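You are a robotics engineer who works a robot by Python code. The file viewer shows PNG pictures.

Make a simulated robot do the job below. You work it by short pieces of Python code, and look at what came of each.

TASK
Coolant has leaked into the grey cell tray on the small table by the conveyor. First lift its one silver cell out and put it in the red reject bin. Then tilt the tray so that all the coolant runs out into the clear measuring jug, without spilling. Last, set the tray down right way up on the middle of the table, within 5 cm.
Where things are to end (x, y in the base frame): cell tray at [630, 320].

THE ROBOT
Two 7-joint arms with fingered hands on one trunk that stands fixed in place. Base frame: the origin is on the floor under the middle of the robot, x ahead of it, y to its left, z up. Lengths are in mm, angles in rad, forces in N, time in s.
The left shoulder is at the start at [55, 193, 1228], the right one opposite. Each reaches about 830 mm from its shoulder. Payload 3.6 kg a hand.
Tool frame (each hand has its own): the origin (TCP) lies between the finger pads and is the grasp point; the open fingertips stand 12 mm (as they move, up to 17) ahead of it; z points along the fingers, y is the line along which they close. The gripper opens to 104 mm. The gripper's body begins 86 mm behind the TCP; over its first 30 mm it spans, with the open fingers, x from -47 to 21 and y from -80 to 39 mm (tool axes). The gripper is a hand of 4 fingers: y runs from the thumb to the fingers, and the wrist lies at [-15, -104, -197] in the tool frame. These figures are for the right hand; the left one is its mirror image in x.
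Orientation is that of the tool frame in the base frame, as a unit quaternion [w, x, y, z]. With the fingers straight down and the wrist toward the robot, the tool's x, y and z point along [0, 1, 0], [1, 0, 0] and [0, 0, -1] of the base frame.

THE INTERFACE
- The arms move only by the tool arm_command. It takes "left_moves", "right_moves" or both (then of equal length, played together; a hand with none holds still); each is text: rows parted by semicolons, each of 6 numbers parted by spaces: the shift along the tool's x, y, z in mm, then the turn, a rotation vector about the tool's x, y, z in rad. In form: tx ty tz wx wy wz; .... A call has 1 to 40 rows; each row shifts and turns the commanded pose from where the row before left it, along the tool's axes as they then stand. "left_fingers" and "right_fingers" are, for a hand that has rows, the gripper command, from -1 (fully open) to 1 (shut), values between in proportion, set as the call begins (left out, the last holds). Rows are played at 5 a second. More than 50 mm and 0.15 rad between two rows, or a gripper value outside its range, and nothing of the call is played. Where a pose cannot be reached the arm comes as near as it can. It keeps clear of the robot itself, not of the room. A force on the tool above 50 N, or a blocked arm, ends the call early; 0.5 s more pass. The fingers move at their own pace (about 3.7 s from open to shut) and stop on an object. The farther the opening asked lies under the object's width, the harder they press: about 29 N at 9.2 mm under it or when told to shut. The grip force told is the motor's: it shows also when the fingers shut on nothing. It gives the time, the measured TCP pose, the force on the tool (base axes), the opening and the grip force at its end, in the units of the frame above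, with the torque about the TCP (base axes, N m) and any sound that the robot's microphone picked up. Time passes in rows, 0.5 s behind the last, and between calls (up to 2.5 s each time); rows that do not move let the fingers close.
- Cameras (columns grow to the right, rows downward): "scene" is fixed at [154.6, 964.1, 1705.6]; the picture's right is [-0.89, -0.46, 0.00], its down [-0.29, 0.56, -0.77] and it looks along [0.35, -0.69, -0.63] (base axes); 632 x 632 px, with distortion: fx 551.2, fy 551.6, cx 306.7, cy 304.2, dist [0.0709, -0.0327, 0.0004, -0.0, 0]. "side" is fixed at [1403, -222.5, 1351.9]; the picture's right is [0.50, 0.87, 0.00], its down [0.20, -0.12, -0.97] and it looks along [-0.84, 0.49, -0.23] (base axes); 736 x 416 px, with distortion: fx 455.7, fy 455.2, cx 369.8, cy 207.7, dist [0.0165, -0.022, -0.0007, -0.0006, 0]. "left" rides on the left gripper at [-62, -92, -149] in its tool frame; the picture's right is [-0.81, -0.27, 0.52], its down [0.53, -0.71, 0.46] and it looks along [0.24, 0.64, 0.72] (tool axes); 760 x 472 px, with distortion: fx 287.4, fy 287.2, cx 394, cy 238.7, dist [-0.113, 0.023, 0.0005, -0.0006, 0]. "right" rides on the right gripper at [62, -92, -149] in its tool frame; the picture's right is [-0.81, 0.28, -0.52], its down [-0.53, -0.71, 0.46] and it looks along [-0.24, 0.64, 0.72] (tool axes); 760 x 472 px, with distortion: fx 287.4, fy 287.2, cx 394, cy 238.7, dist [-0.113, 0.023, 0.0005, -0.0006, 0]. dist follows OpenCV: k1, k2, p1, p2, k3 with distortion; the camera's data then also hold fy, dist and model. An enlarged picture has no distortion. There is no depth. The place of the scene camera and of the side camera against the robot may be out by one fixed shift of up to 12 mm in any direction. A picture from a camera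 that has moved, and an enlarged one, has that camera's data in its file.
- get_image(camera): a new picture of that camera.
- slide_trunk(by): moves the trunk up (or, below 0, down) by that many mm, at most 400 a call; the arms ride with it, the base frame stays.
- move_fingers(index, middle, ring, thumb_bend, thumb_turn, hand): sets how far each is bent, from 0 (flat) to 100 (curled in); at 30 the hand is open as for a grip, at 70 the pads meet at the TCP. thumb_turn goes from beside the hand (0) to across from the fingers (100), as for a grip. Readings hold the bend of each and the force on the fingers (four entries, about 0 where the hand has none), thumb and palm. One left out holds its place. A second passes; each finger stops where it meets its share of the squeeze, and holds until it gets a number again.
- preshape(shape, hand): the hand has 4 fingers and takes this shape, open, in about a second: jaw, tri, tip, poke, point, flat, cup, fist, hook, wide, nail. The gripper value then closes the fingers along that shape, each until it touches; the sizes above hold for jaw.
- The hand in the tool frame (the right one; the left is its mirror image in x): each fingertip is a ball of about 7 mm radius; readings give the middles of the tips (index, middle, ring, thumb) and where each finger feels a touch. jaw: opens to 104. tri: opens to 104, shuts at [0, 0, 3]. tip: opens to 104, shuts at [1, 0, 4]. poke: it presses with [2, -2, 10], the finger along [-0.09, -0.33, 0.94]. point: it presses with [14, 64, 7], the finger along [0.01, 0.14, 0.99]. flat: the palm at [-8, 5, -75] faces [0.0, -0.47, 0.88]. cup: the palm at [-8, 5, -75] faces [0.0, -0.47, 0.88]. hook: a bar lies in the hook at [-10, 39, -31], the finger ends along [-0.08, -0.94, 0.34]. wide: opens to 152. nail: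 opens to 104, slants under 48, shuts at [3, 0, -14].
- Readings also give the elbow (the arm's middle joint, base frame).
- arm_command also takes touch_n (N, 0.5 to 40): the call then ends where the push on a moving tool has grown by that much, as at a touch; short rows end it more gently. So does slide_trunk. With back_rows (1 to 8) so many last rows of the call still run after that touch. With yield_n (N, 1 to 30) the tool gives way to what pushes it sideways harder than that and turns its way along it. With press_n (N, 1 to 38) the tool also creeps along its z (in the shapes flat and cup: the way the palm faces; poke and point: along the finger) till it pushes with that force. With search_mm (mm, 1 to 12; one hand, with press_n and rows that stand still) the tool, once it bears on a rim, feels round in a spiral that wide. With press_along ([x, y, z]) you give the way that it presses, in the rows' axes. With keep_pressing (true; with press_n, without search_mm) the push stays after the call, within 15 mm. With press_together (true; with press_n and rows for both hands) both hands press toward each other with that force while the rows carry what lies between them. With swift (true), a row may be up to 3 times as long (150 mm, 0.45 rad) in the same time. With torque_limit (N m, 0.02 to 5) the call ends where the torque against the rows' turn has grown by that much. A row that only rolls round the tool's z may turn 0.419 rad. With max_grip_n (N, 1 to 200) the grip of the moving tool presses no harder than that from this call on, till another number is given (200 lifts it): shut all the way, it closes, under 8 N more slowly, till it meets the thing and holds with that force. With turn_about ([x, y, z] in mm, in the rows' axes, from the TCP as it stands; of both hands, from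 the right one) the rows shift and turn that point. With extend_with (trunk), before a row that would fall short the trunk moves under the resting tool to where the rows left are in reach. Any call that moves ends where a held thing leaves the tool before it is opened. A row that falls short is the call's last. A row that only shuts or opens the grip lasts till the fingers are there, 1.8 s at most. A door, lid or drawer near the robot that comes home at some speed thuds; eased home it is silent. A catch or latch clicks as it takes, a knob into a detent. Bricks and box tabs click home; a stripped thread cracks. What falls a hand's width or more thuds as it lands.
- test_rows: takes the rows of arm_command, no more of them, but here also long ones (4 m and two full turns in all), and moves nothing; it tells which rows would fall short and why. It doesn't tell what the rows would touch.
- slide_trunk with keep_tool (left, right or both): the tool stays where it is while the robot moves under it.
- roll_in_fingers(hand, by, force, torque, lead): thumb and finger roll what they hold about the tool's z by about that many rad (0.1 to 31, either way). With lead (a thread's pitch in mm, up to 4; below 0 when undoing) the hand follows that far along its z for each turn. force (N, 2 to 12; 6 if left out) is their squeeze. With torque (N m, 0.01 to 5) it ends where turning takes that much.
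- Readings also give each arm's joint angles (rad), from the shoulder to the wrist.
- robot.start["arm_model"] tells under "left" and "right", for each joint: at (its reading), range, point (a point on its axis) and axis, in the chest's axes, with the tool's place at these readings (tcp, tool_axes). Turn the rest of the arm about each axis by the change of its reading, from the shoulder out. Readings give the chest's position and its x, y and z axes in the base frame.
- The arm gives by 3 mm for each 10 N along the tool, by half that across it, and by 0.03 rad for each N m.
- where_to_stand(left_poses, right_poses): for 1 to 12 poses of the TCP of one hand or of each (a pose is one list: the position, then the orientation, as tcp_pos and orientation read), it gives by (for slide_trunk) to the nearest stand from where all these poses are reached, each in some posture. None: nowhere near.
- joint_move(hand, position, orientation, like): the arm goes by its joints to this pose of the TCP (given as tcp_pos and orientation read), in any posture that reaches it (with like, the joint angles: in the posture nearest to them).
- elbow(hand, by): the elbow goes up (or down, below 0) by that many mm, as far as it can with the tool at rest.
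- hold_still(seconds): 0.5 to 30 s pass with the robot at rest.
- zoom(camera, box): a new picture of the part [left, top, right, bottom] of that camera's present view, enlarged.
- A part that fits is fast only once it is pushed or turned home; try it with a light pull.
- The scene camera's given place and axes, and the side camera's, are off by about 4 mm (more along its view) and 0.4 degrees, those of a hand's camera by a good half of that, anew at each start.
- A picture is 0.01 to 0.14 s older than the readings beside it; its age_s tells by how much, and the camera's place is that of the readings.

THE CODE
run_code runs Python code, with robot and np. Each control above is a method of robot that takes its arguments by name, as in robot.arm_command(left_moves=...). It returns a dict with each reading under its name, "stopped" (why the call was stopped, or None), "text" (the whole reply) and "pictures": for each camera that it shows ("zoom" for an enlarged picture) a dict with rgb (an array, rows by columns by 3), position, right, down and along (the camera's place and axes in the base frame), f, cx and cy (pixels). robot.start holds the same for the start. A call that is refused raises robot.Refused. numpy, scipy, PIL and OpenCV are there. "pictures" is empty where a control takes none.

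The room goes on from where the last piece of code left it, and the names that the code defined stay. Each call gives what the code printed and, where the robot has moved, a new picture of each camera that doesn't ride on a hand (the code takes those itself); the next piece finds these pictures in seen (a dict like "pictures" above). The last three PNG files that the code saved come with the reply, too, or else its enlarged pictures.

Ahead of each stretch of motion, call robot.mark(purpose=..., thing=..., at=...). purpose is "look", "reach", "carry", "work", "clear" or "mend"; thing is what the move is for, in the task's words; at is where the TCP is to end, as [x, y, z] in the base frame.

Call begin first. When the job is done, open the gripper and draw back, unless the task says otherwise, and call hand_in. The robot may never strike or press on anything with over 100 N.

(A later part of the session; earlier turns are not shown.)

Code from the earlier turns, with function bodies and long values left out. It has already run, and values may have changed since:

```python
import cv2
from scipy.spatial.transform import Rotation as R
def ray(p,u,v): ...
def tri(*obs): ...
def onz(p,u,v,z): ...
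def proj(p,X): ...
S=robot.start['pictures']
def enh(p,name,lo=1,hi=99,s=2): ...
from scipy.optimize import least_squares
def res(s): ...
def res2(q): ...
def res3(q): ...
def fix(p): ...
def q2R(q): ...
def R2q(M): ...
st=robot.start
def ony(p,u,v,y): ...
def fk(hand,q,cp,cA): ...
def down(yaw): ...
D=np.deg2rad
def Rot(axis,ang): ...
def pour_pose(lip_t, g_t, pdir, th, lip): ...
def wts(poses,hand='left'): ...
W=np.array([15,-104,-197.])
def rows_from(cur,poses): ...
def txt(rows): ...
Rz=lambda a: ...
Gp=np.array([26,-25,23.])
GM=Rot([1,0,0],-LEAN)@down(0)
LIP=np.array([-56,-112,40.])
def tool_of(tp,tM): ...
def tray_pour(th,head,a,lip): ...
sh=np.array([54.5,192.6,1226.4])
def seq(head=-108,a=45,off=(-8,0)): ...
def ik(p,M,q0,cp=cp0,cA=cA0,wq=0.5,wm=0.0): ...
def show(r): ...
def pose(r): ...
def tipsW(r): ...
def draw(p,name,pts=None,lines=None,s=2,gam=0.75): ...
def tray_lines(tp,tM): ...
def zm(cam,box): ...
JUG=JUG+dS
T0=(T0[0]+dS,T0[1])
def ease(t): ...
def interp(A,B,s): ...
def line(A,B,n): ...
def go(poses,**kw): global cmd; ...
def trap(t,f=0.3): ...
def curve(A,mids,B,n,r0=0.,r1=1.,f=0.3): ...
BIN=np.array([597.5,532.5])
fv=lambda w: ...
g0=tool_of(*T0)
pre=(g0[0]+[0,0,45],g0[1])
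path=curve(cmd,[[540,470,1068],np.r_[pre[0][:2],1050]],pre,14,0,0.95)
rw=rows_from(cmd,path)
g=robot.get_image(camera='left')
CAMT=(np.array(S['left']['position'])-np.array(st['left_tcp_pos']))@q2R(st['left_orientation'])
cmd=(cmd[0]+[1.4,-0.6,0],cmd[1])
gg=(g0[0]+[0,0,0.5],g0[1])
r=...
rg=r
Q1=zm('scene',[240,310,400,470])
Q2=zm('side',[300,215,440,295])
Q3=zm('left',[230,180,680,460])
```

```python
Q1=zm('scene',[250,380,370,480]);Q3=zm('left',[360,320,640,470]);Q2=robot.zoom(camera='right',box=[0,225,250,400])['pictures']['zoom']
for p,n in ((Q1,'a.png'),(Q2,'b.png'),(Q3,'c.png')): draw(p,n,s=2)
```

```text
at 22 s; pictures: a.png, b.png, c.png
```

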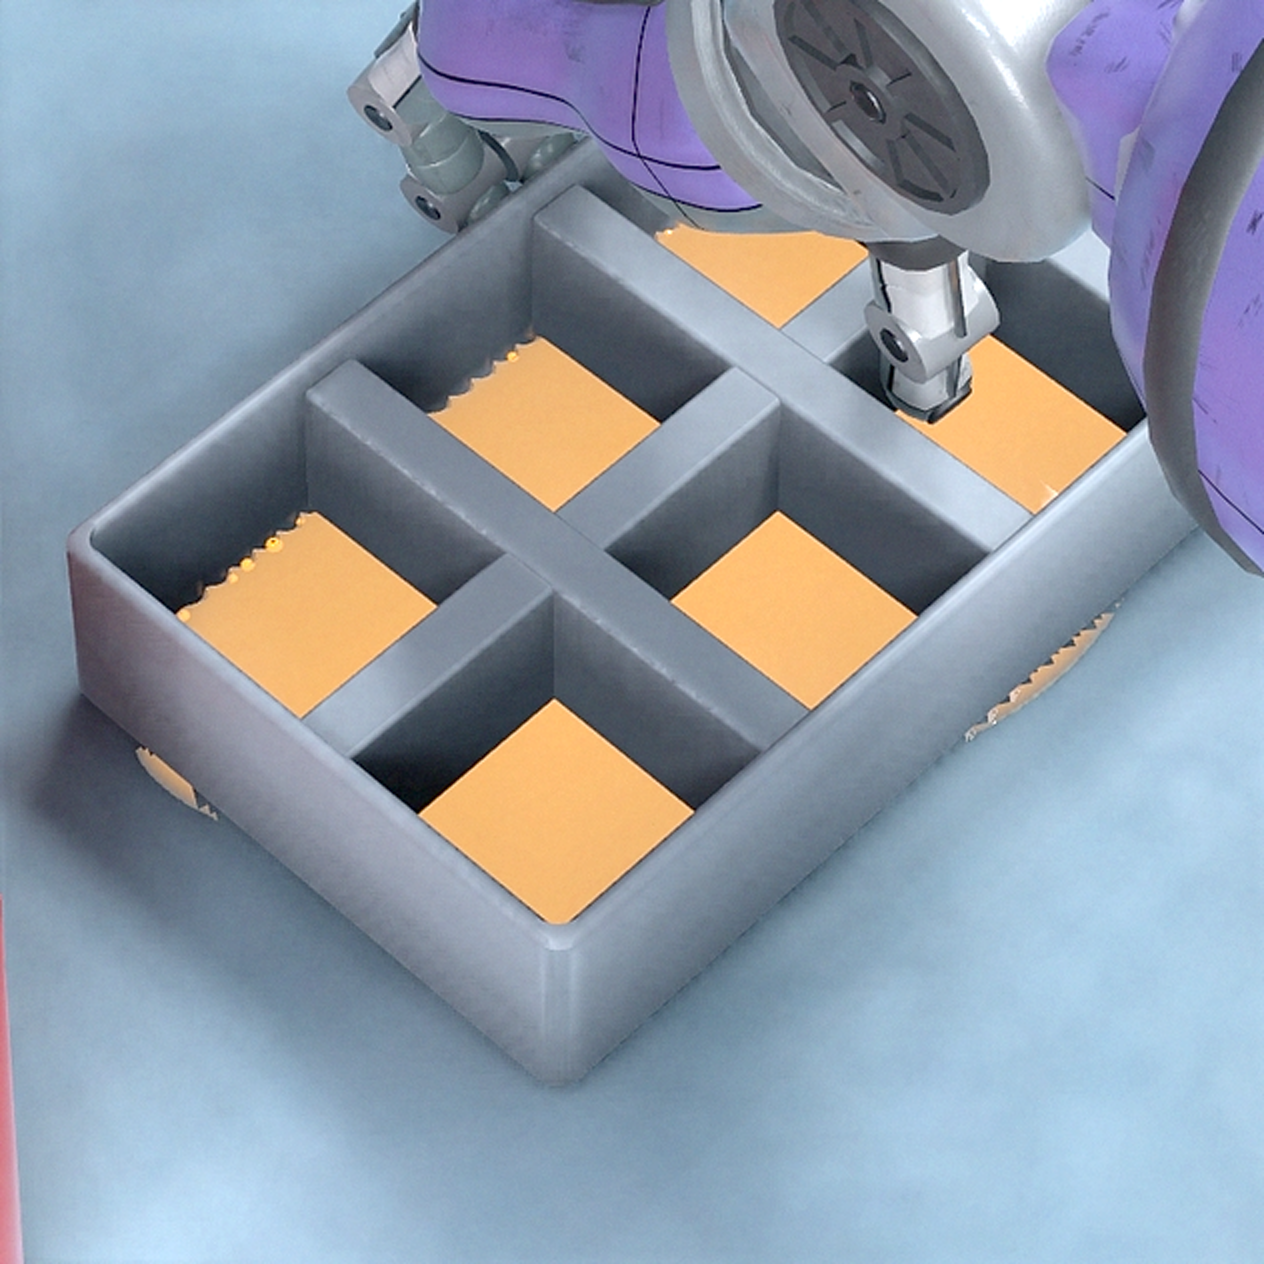

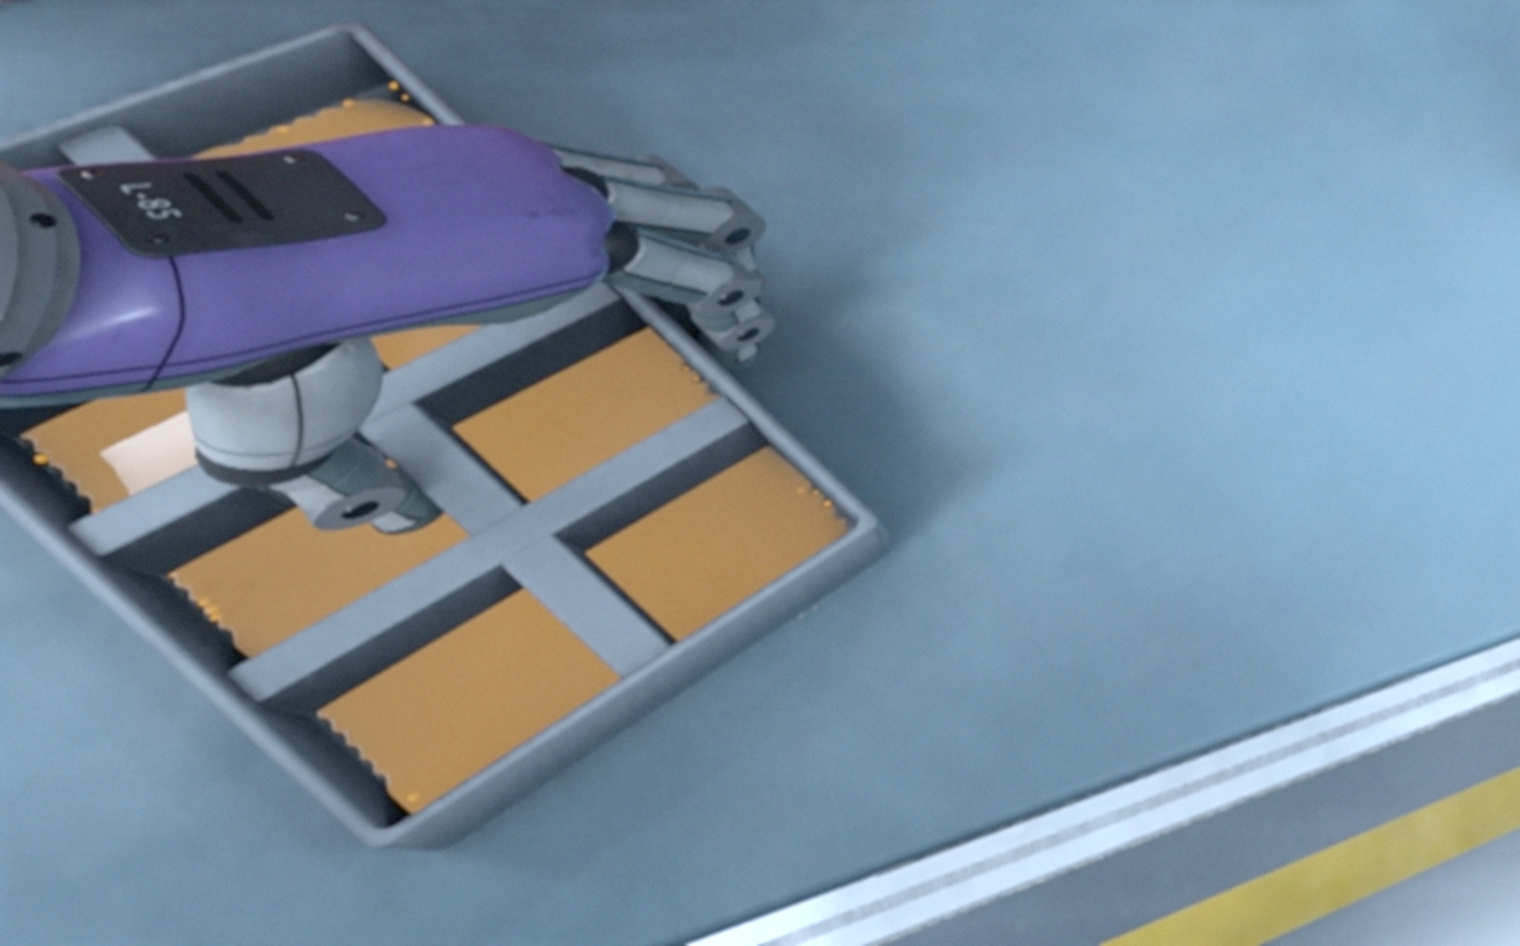

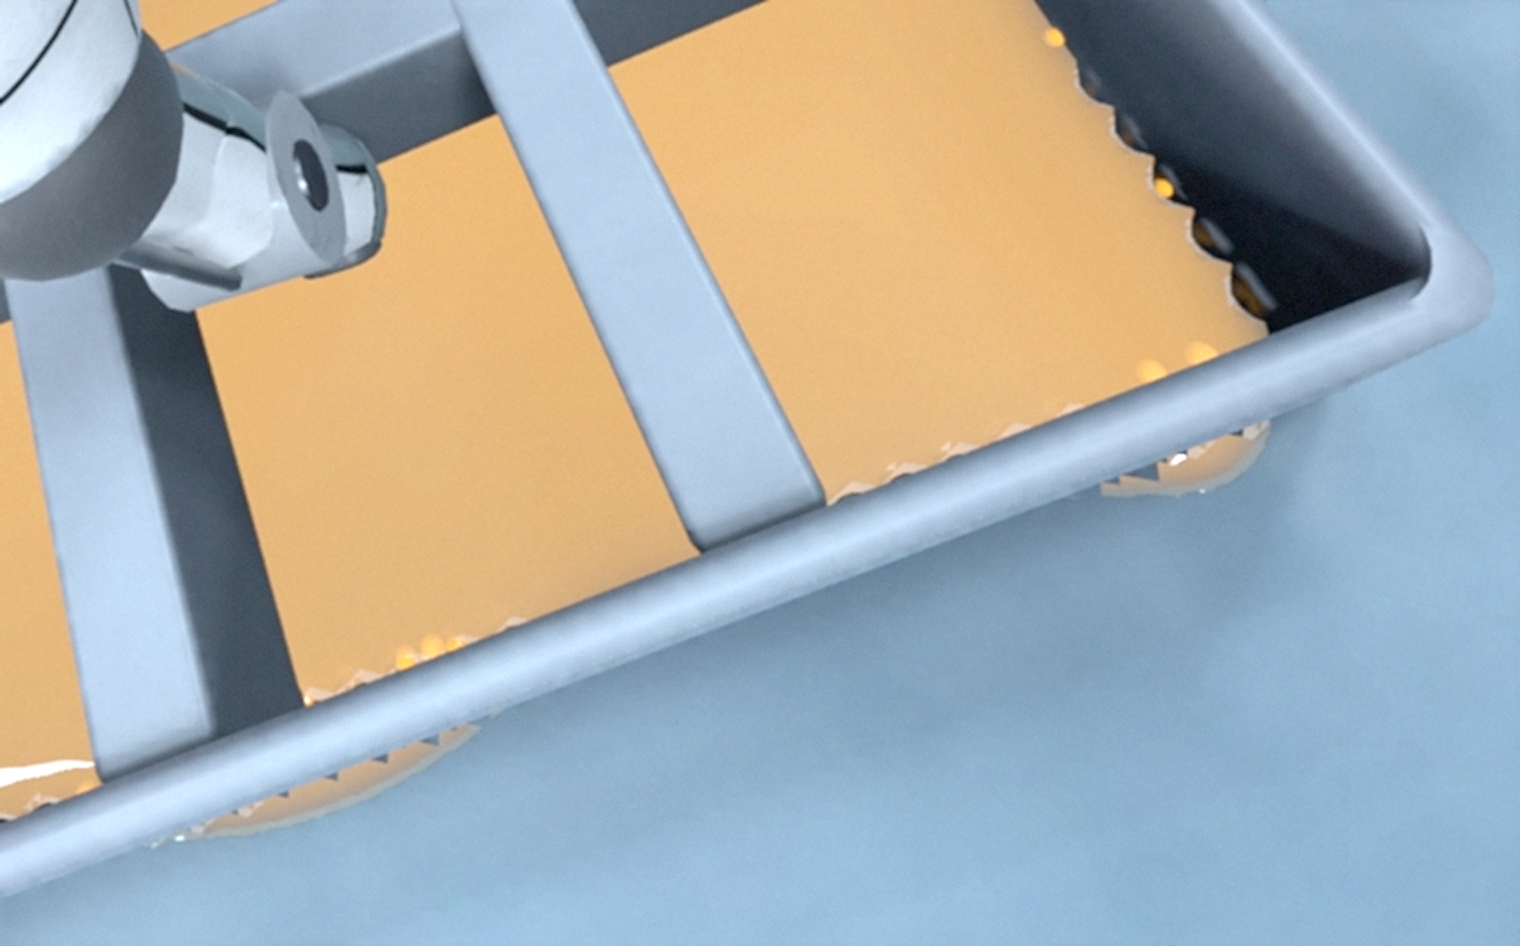

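```python
pp=tool_of(*tray_pour(D(8),D(-108),D(45),JUG+[-6,0,50]))
robot.mark(purpose='carry',thing='grey cell tray',at=[float(v) for v in pp[0]])
up=(cmd[0]+[0,0,50],cmd[1])
r=go(line(cmd,up,7)+[up]*2);show(r)
def tray_of(p,M):
    tM=M@GM.T;return p-tM@Gp,tM
Gp=(pose(rg)[0]-T0[0])@T0[1]+[1.5,0,0];GM=T0[1].T@pose(rg)[1]
Q1=zm('scene',[230,300,420,490]);Q2=zm('side',[300,200,440,295]);Q3=zm('left',[230,180,680,460])
for p,n in ((Q1,'a.png'),(Q2,'b.png'),(Q3,'c.png')): draw(p,n,None,tray_lines(*tray_of(*pose(r))),s=2)
```

```text
stopped None
time 23.4
left_tcp_pos [453.4, 329.5, 974.7]
left_orientation [0.063, 0.799, 0.593, -0.084]
left_force [-0.3, -1.0, -2.8]
left_moment [-0.1, -0.05, -0.02]
left_grip_width 52.8
left_gripper_force 29.0
left_finger forces [16.6, 7.6, 4.1, 0.0, 28.0, 0.0]
left_fingertips [[-5.8, 35.1, 3.7], [10.9, 35.5, 4.1], [27.9, 36.3, 0.1], [-0.7, -39.5, 2.7]]
left_joint angles [0.661, 1.436, -0.386, 1.927, 1.543, -0.848, 0.127]
left_elbow [96.7, 499.3, 1185.7]
chest position [35.9, 0.5, 1237.5]
left_mean force [-0.06, -0.03, -2.54]
left_touch [[-6.0, 31.0, 3.9], [11.3, 31.2, 4.0], [28.1, 31.2, -0.1], [-0.4, -33.8, 3.4]]
right_mean force [0.19, -0.04, -0.15]
left joints allow a turn about the tool's z of [2.967, -2.793]
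at 24 s; pictures: scene, side, a.png, b.png, c.png
```

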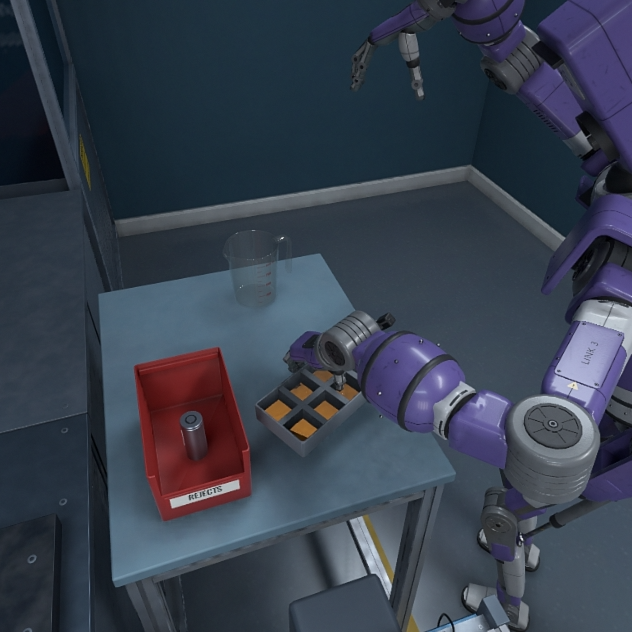

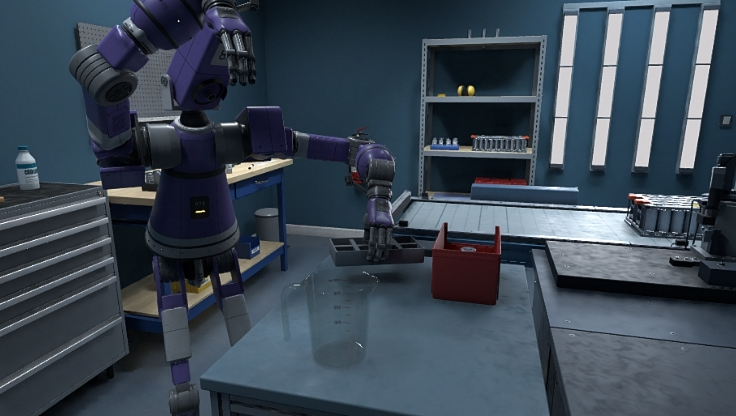

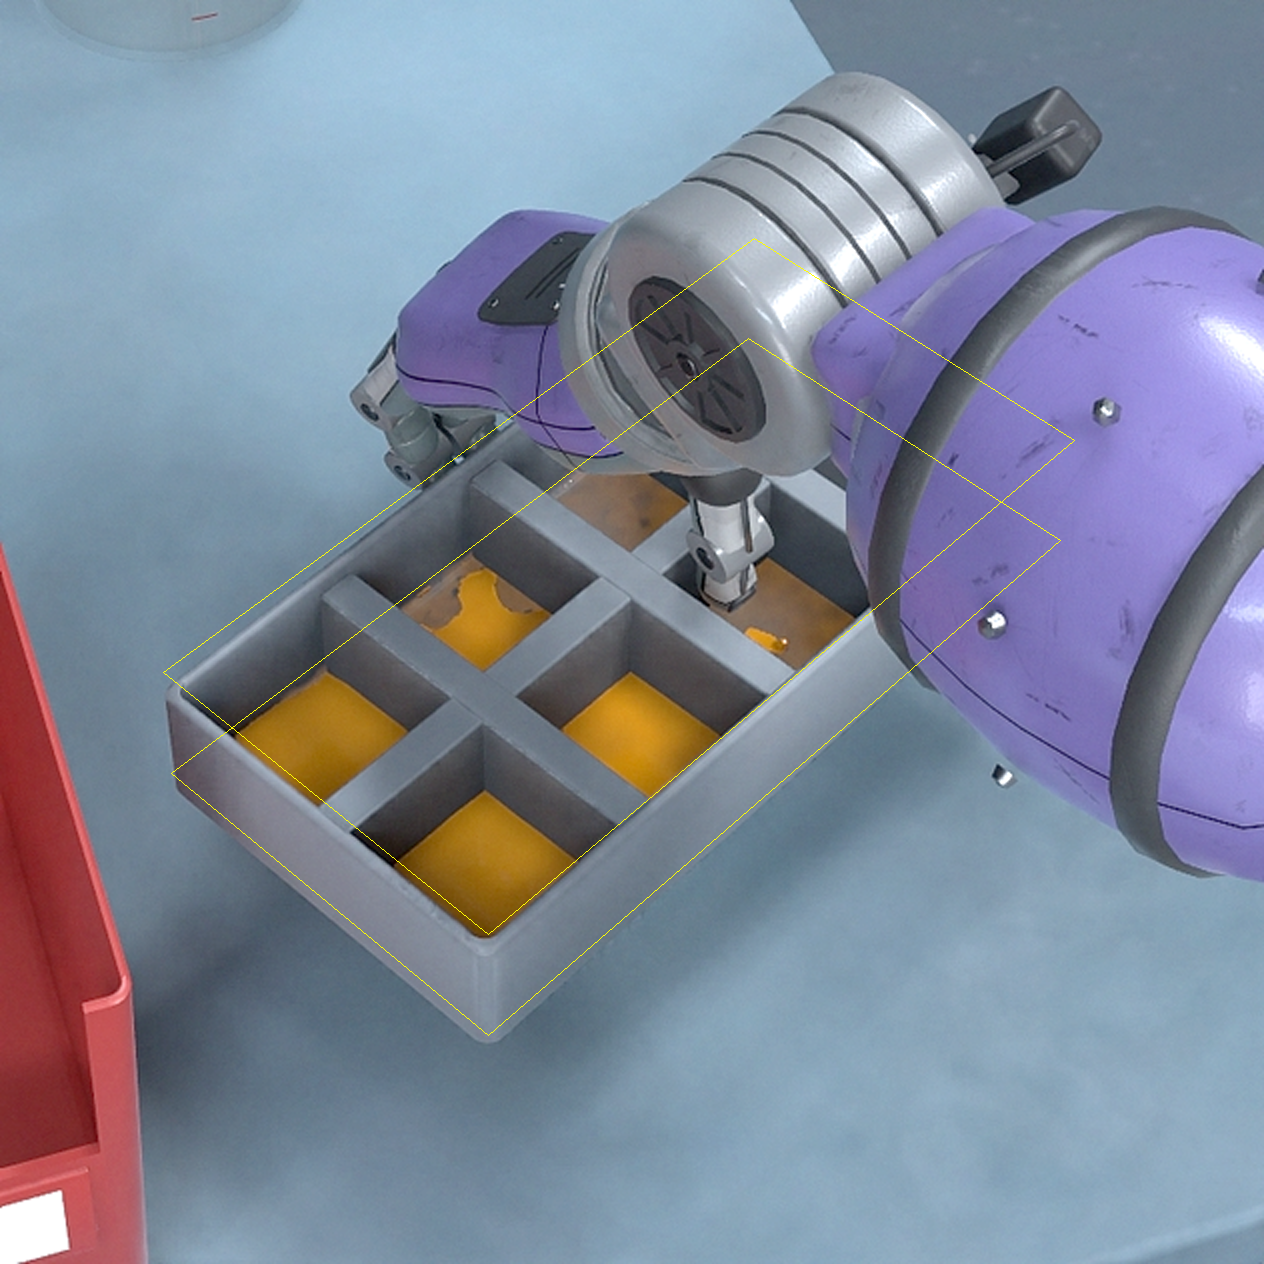

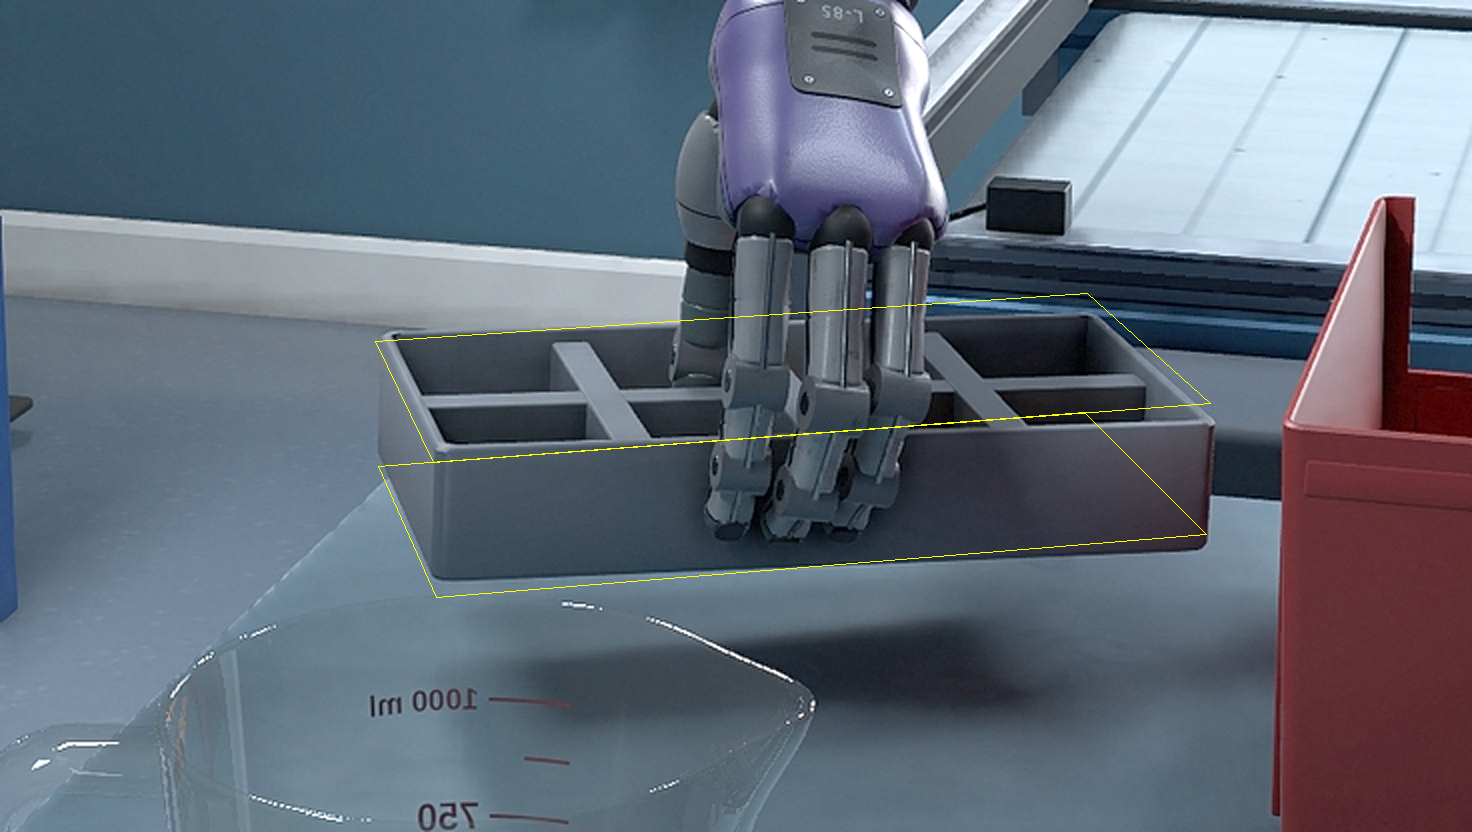

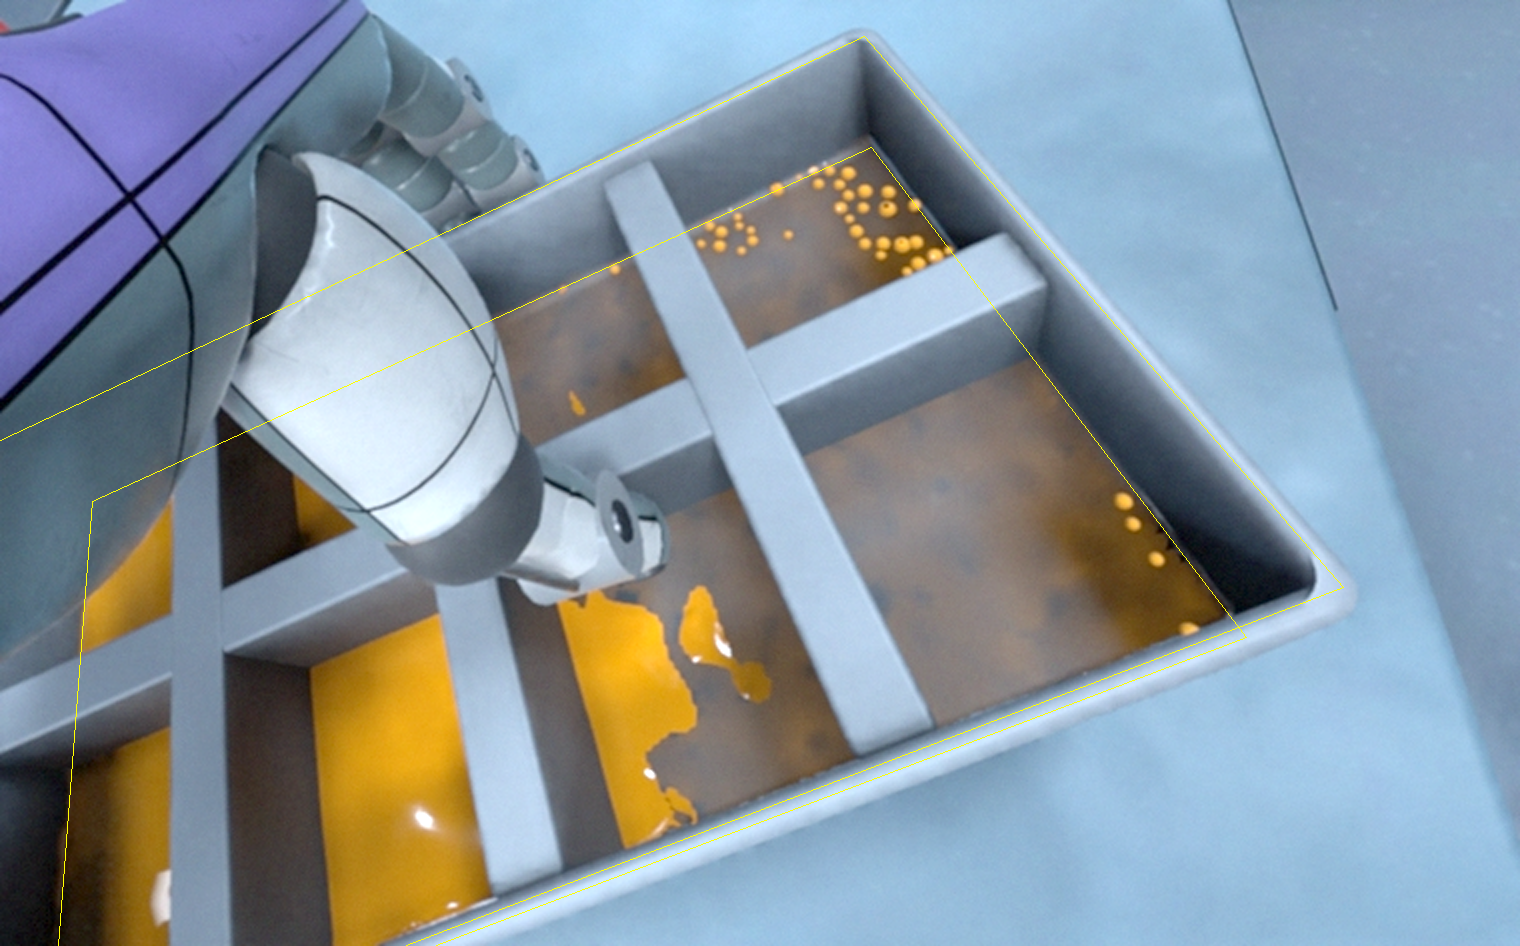

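```python
CN={'A':(57,113),'B':(-57,113),'C':(-57,-113),'D':(57,-113)}
def fit_tray(obs,T):
    def f(x):
        M=R.from_rotvec(x[3:]).as_matrix()@T[1];o=[]
        for p,X,uv in obs:
            a,d=ray(p,(uv[0]+.5)/2-.5,(uv[1]+.5)/2-.5);o+=list(np.cross(T[0]+x[:3]+M@np.array(X,float)-a,d))
        return np.array(o)
    s=least_squares(f,np.zeros(6),x_scale=[1,1,1,.01,.01,.01]);print('shift',s.x[:3],'rot(tray axes,deg)',np.rad2deg(T[1].T@s.x[3:]),'max res',np.abs(s.fun).max())
    return T[0]+s.x[:3],R.from_rotvec(s.x[3:]).as_matrix()@T[1]
c=lambda n,z:(*CN[n],z)
obs=[(Q2,c('C',39.5),(382,335)),(Q2,c('D',39.5),(438,451)),(Q2,c('A',39.5),(1213,421)),(Q2,c('B',39.5),(1093,314)),(Q2,c('D',.5),(439,577)),(Q2,c('A',.5),(1208,547)),
(Q1,c('A',39.5),(168,688)),(Q1,c('B',39.5),(487,949)),(Q1,c('B',.5),(488,1042)),(Q1,c('A',.5),(176,786)),(Q3,c('D',39.5),(862,31)),(Q3,c('C',39.5),(1352,598))]
Tn=fit_tray(obs,tray_of(*cmd))
def setgrip(Tn,P):
    global Gp,GM
    Gp=(P[0]-Tn[0])@Tn[1];GM=Tn[1].T@P[1]
setgrip(Tn,cmd);print(Gp)
e=np.linspace(-1,1,25)
EDGE=np.vstack([np.c_[58*e,np.full(25,s*114),np.full(25,z)] for s in(-1,1) for z in (0,20,40)]+[np.c_[np.full(25,s*58),114*e,np.full(25,z)] for s in(-1,1) for z in (0,20,40)]+[[[x,y,0] for x in 58*e[::2] for y in 114*e]])
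def d_bin(X):
    q=np.abs((X-np.r_[BIN,962])@Rz(D(45)))-[74,115,62];return np.linalg.norm(np.maximum(q,0),axis=1).min()
def d_jug(X):
    Y=(X-JUG)@Rz(D(60));rr=np.minimum(np.hypot(Y[:,0],Y[:,1])-60,np.hypot(Y[:,0]-np.clip(Y[:,0],-95,60),Y[:,1])-14)
    return np.hypot(np.maximum(rr,0),np.maximum(Y[:,2],0)).min()
def report(path):
    for p,M in path:
        tp,tM=tray_of(p,M);X=tp+EDGE@tM.T;cam=(p+M@CAMT)[None]
        print(p.round(),'tilt %.0f'%np.rad2deg(np.arccos(np.clip(tM[2,2],-1,1))),'bin %.0f jug %.0f low %.0f cam-jug %.0f cam-bin %.0f reach %.0f'%(d_bin(X),d_jug(X),X[:,2].min(),d_jug(cam),d_bin(cam),np.linalg.norm(p+M@W-sh)))
    rw=rows_from(cmd,path);print('max step',np.linalg.norm(rw[:,:3],axis=1).max(),np.linalg.norm(rw[:,3:],axis=1).max())
def PP(th,head=-108,a=45,off=(-4,6),dz=8):
    return tool_of(*tray_pour(D(th),D(head),D(a),JUG+[off[0],off[1],dz+40*max(0,np.cos(D(th)))]))
pp=PP(10)
path=curve(cmd,[cmd[0]+[-4,-6,60],cmd[0]+[0,-10,125],[660,250,1108]],pp,26,0.05,1,f=0.35)
report(path)
print(robot.test_rows(left_moves=txt(rows_from(cmd,path+[PP(t) for t in range(20,111,10)])))['text'])
report([PP(t) for t in range(20,111,10)])
```

```text
shift [-1.03  -1.444  0.171] rot(tray axes,deg) [-2.262 -0.613  0.163] max res 1.9159007944205655
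[ 28.613 -24.006  22.392]
[454. 331. 975.] tilt 2 bin 34 jug 245 low 946 cam-jug 387 cam-bin 264 reach 392
[454. 330. 979.] tilt 2 bin 34 jug 245 low 950 cam-jug 388 cam-bin 266 reach 390
[453. 330. 986.] tilt 2 bin 35 jug 245 low 957 cam-jug 389 cam-bin 269 reach 389
[453. 329. 996.] tilt 2 bin 36 jug 245 low 967 cam-jug 392 cam-bin 275 reach 387
[ 452.  328. 1008.] tilt 2 bin 38 jug 245 low 980 cam-jug 395 cam-bin 282 reach 384
[ 452.  326. 1024.] tilt 2 bin 40 jug 244 low 995 cam-jug 400 cam-bin 292 reach 381
[ 451.  325. 1042.] tilt 2 bin 42 jug 242 low 1014 cam-jug 405 cam-bin 305 reach 376
[ 452.  323. 1063.] tilt 2 bin 46 jug 238 low 1036 cam-jug 411 cam-bin 320 reach 372
[ 462.  319. 1083.] tilt 1 bin 54 jug 224 low 1057 cam-jug 408 cam-bin 332 reach 374
[ 484.  311. 1093.] tilt 1 bin 59 jug 198 low 1069 cam-jug 390 cam-bin 335 reach 382
[ 507.  303. 1098.] tilt 2 bin 61 jug 170 low 1072 cam-jug 368 cam-bin 334 reach 391
[ 531.  294. 1102.] tilt 3 bin 64 jug 141 low 1073 cam-jug 344 cam-bin 331 reach 402
[ 556.  286. 1103.] tilt 4 bin 66 jug 113 low 1073 cam-jug 321 cam-bin 327 reach 414
[ 580.  278. 1104.] tilt 5 bin 69 jug 86 low 1071 cam-jug 297 cam-bin 323 reach 428
[ 604.  270. 1105.] tilt 6 bin 71 jug 63 low 1069 cam-jug 274 cam-bin 321 reach 444
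[ 629.  263. 1104.] tilt 7 bin 72 jug 46 low 1067 cam-jug 253 cam-bin 321 reach 463
[ 653.  256. 1104.] tilt 8 bin 73 jug 35 low 1065 cam-jug 234 cam-bin 322 reach 484
[ 677.  251. 1103.] tilt 9 bin 74 jug 26 low 1062 cam-jug 219 cam-bin 325 reach 504
[ 697.  246. 1102.] tilt 9 bin 76 jug 19 low 1060 cam-jug 209 cam-bin 329 reach 524
[ 715.  242. 1100.] tilt 10 bin 79 jug 14 low 1058 cam-jug 201 cam-bin 332 reach 541
[ 730.  239. 1099.] tilt 10 bin 82 jug 12 low 1056 cam-jug 197 cam-bin 336 reach 556
[ 742.  237. 1098.] tilt 10 bin 85 jug 10 low 1054 cam-jug 194 cam-bin 339 reach 568
[ 752.  235. 1097.] tilt 10 bin 88 jug 9 low 1053 cam-jug 193 cam-bin 341 reach 577
[ 759.  234. 1096.] tilt 10 bin 90 jug 8 low 1052 cam-jug 192 cam-bin 343 reach 584
[ 763.  234. 1095.] tilt 10 bin 91 jug 8 low 1052 cam-jug 191 cam-bin 344 reach 588
[ 764.  233. 1095.] tilt 10 bin 92 jug 8 low 1052 cam-jug 191 cam-bin 344 reach 589
max step 25.551920873381057 0.07459120595487118
every row is in reach
left fingertips at the last pose, as now bent (base frame): [[745.0, 81.0, 1193.0], [735.0, 83.0, 1205.0], [722.0, 81.0, 1216.0], [697.0, 113.0, 1147.0]]
[ 764.  231. 1115.] tilt 20 bin 113 jug 7 low 1051 cam-jug 188 cam-bin 360 reach 580
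[ 762.  225. 1132.] tilt 30 bin 136 jug 7 low 1051 cam-jug 180 cam-bin 373 reach 572
[ 759.  216. 1148.] tilt 40 bin 160 jug 6 low 1050 cam-jug 168 cam-bin 384 reach 565
[ 755.  204. 1160.] tilt 50 bin 184 jug 6 low 1050 cam-jug 149 cam-bin 393 reach 560
[ 750.  189. 1169.] tilt 60 bin 204 jug 6 low 1050 cam-jug 127 cam-bin 400 reach 557
[ 744.  172. 1174.] tilt 70 bin 221 jug 5 low 1049 cam-jug 102 cam-bin 405 reach 557
[ 738.  153. 1176.] tilt 80 bin 236 jug 5 low 1049 cam-jug 77 cam-bin 408 reach 560
[ 732.  133. 1174.] tilt 90 bin 247 jug 5 low 1049 cam-jug 55 cam-bin 409 reach 565
[ 725.  113. 1175.] tilt 100 bin 259 jug 5 low 1049 cam-jug 43 cam-bin 409 reach 572
[ 718.   92. 1173.] tilt 110 bin 269 jug 5 low 1049 cam-jug 39 cam-bin 407 reach 581
max step 354.6565437216945 0.8583812132386159
at 27 s; pictures: scene, side
```

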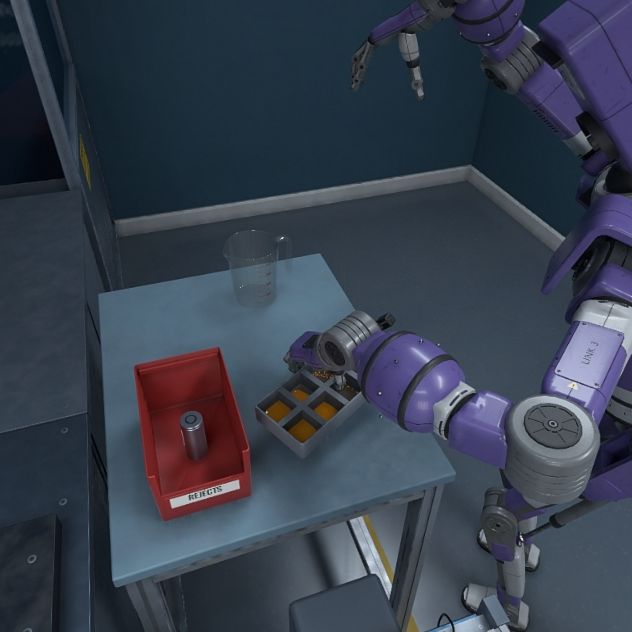

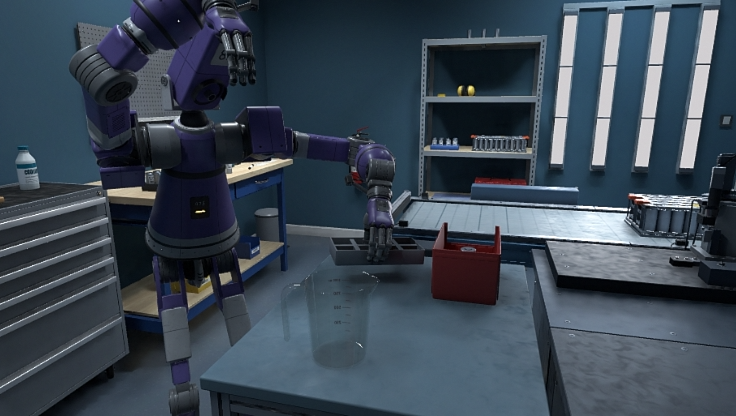

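```python
HREF=Q3
def track(Q):
    out=[]
    for (u,v) in ((431,25),(660,295),(515,130),(445,365)):
        def gm(a):
            g=cv2.GaussianBlur(a[:,:,2].astype(np.float32),(0,0),1);return np.hypot(cv2.Sobel(g,-1,1,0),cv2.Sobel(g,-1,0,1))
        A=np.pad(gm(HREF['rgb']),60);B=np.pad(gm(Q['rgb']),60)
        m=cv2.matchTemplate(B[v:v+120,u:u+120],A[v+38:v+82,u+38:u+82],cv2.TM_CCOEFF_NORMED)
        _,sc,_,loc=cv2.minMaxLoc(m);out.append((loc[0]-38,loc[1]-38,round(sc,2)))
    return out
tr=track(zm('left',[230,180,680,460]));print(tr)
hd=lambda th:-98-17*(th-10)/90
pp=PP(10,hd(10),off=(-5,6),dz=20)
path=curve(cmd,[cmd[0]+[-4,-6,60],cmd[0]+[0,-10,130],[660,250,1116]],pp,26,0.05,1,f=0.35)
t=robot.test_rows(left_moves=txt(rows_from(cmd,path+[PP(t,hd(t)) for t in range(20,111,10)])))['text'];print(t)
report(path[6::3]+[pp])
if 'every row' in t and max(abs(x[0])+abs(x[1]) for x in tr)<5:
    robot.mark(purpose='carry',thing='grey cell tray',at=[float(v) for v in pp[0]])
    r=go(path);show(r);print(cmd[0])
ang=np.linspace(0,2*np.pi,50);RIM=lambda:JUG+np.c_[58*np.cos(ang),58*np.sin(ang),0*ang]
def look(s=2,lines=True):
    global Q1,Q2,Q3
    Q1=zm('scene',[140,150,340,350]);Q2=zm('side',[240,200,540,370]);Q3=zm('left',[230,180,680,460]);print(track(Q3))
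    T=tray_of(*cmd);lip=T[0]+T[1]@LIP
    for p,n in ((Q1,'a.png'),(Q2,'b.png'),(Q3,'c.png')): draw(p,n,[lip,JUG],tray_lines(*T)[1:]+[RIM()] if lines else None,s=s)
look()
```

```text
[(-1, 0, 0.98), (-1, 2, 0.98), (-1, 0, 0.98), (-3, 2, 0.95)]
every row is in reach
left fingertips at the last pose, as now bent (base frame): [[740.0, 79.0, 1193.0], [730.0, 82.0, 1205.0], [716.0, 83.0, 1216.0], [697.0, 118.0, 1147.0]]
[ 451.  325. 1039.] tilt 2 bin 42 jug 242 low 1011 cam-jug 404 cam-bin 303 reach 376
[ 475.  314. 1095.] tilt 1 bin 64 jug 205 low 1070 cam-jug 396 cam-bin 340 reach 373
[ 543.  290. 1109.] tilt 4 bin 76 jug 123 low 1078 cam-jug 329 cam-bin 337 reach 400
[ 613.  268. 1112.] tilt 7 bin 83 jug 61 low 1075 cam-jug 261 cam-bin 332 reach 448
[ 678.  250. 1112.] tilt 9 bin 86 jug 29 low 1070 cam-jug 218 cam-bin 341 reach 511
[ 721.  241. 1109.] tilt 10 bin 92 jug 22 low 1066 cam-jug 206 cam-bin 351 reach 555
[ 741.  238. 1107.] tilt 10 bin 97 jug 20 low 1064 cam-jug 203 cam-bin 356 reach 575
[ 742.  238. 1107.] tilt 10 bin 97 jug 20 low 1064 cam-jug 203 cam-bin 356 reach 577
max step 73.40005933465632 0.2636373181131984
[(-1, 0, 0.98), (-2, 2, 0.98), (-1, 1, 0.98), (-2, 1, 0.96)]
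at 31 s; pictures: scene, side, a.png, b.png, c.png
```

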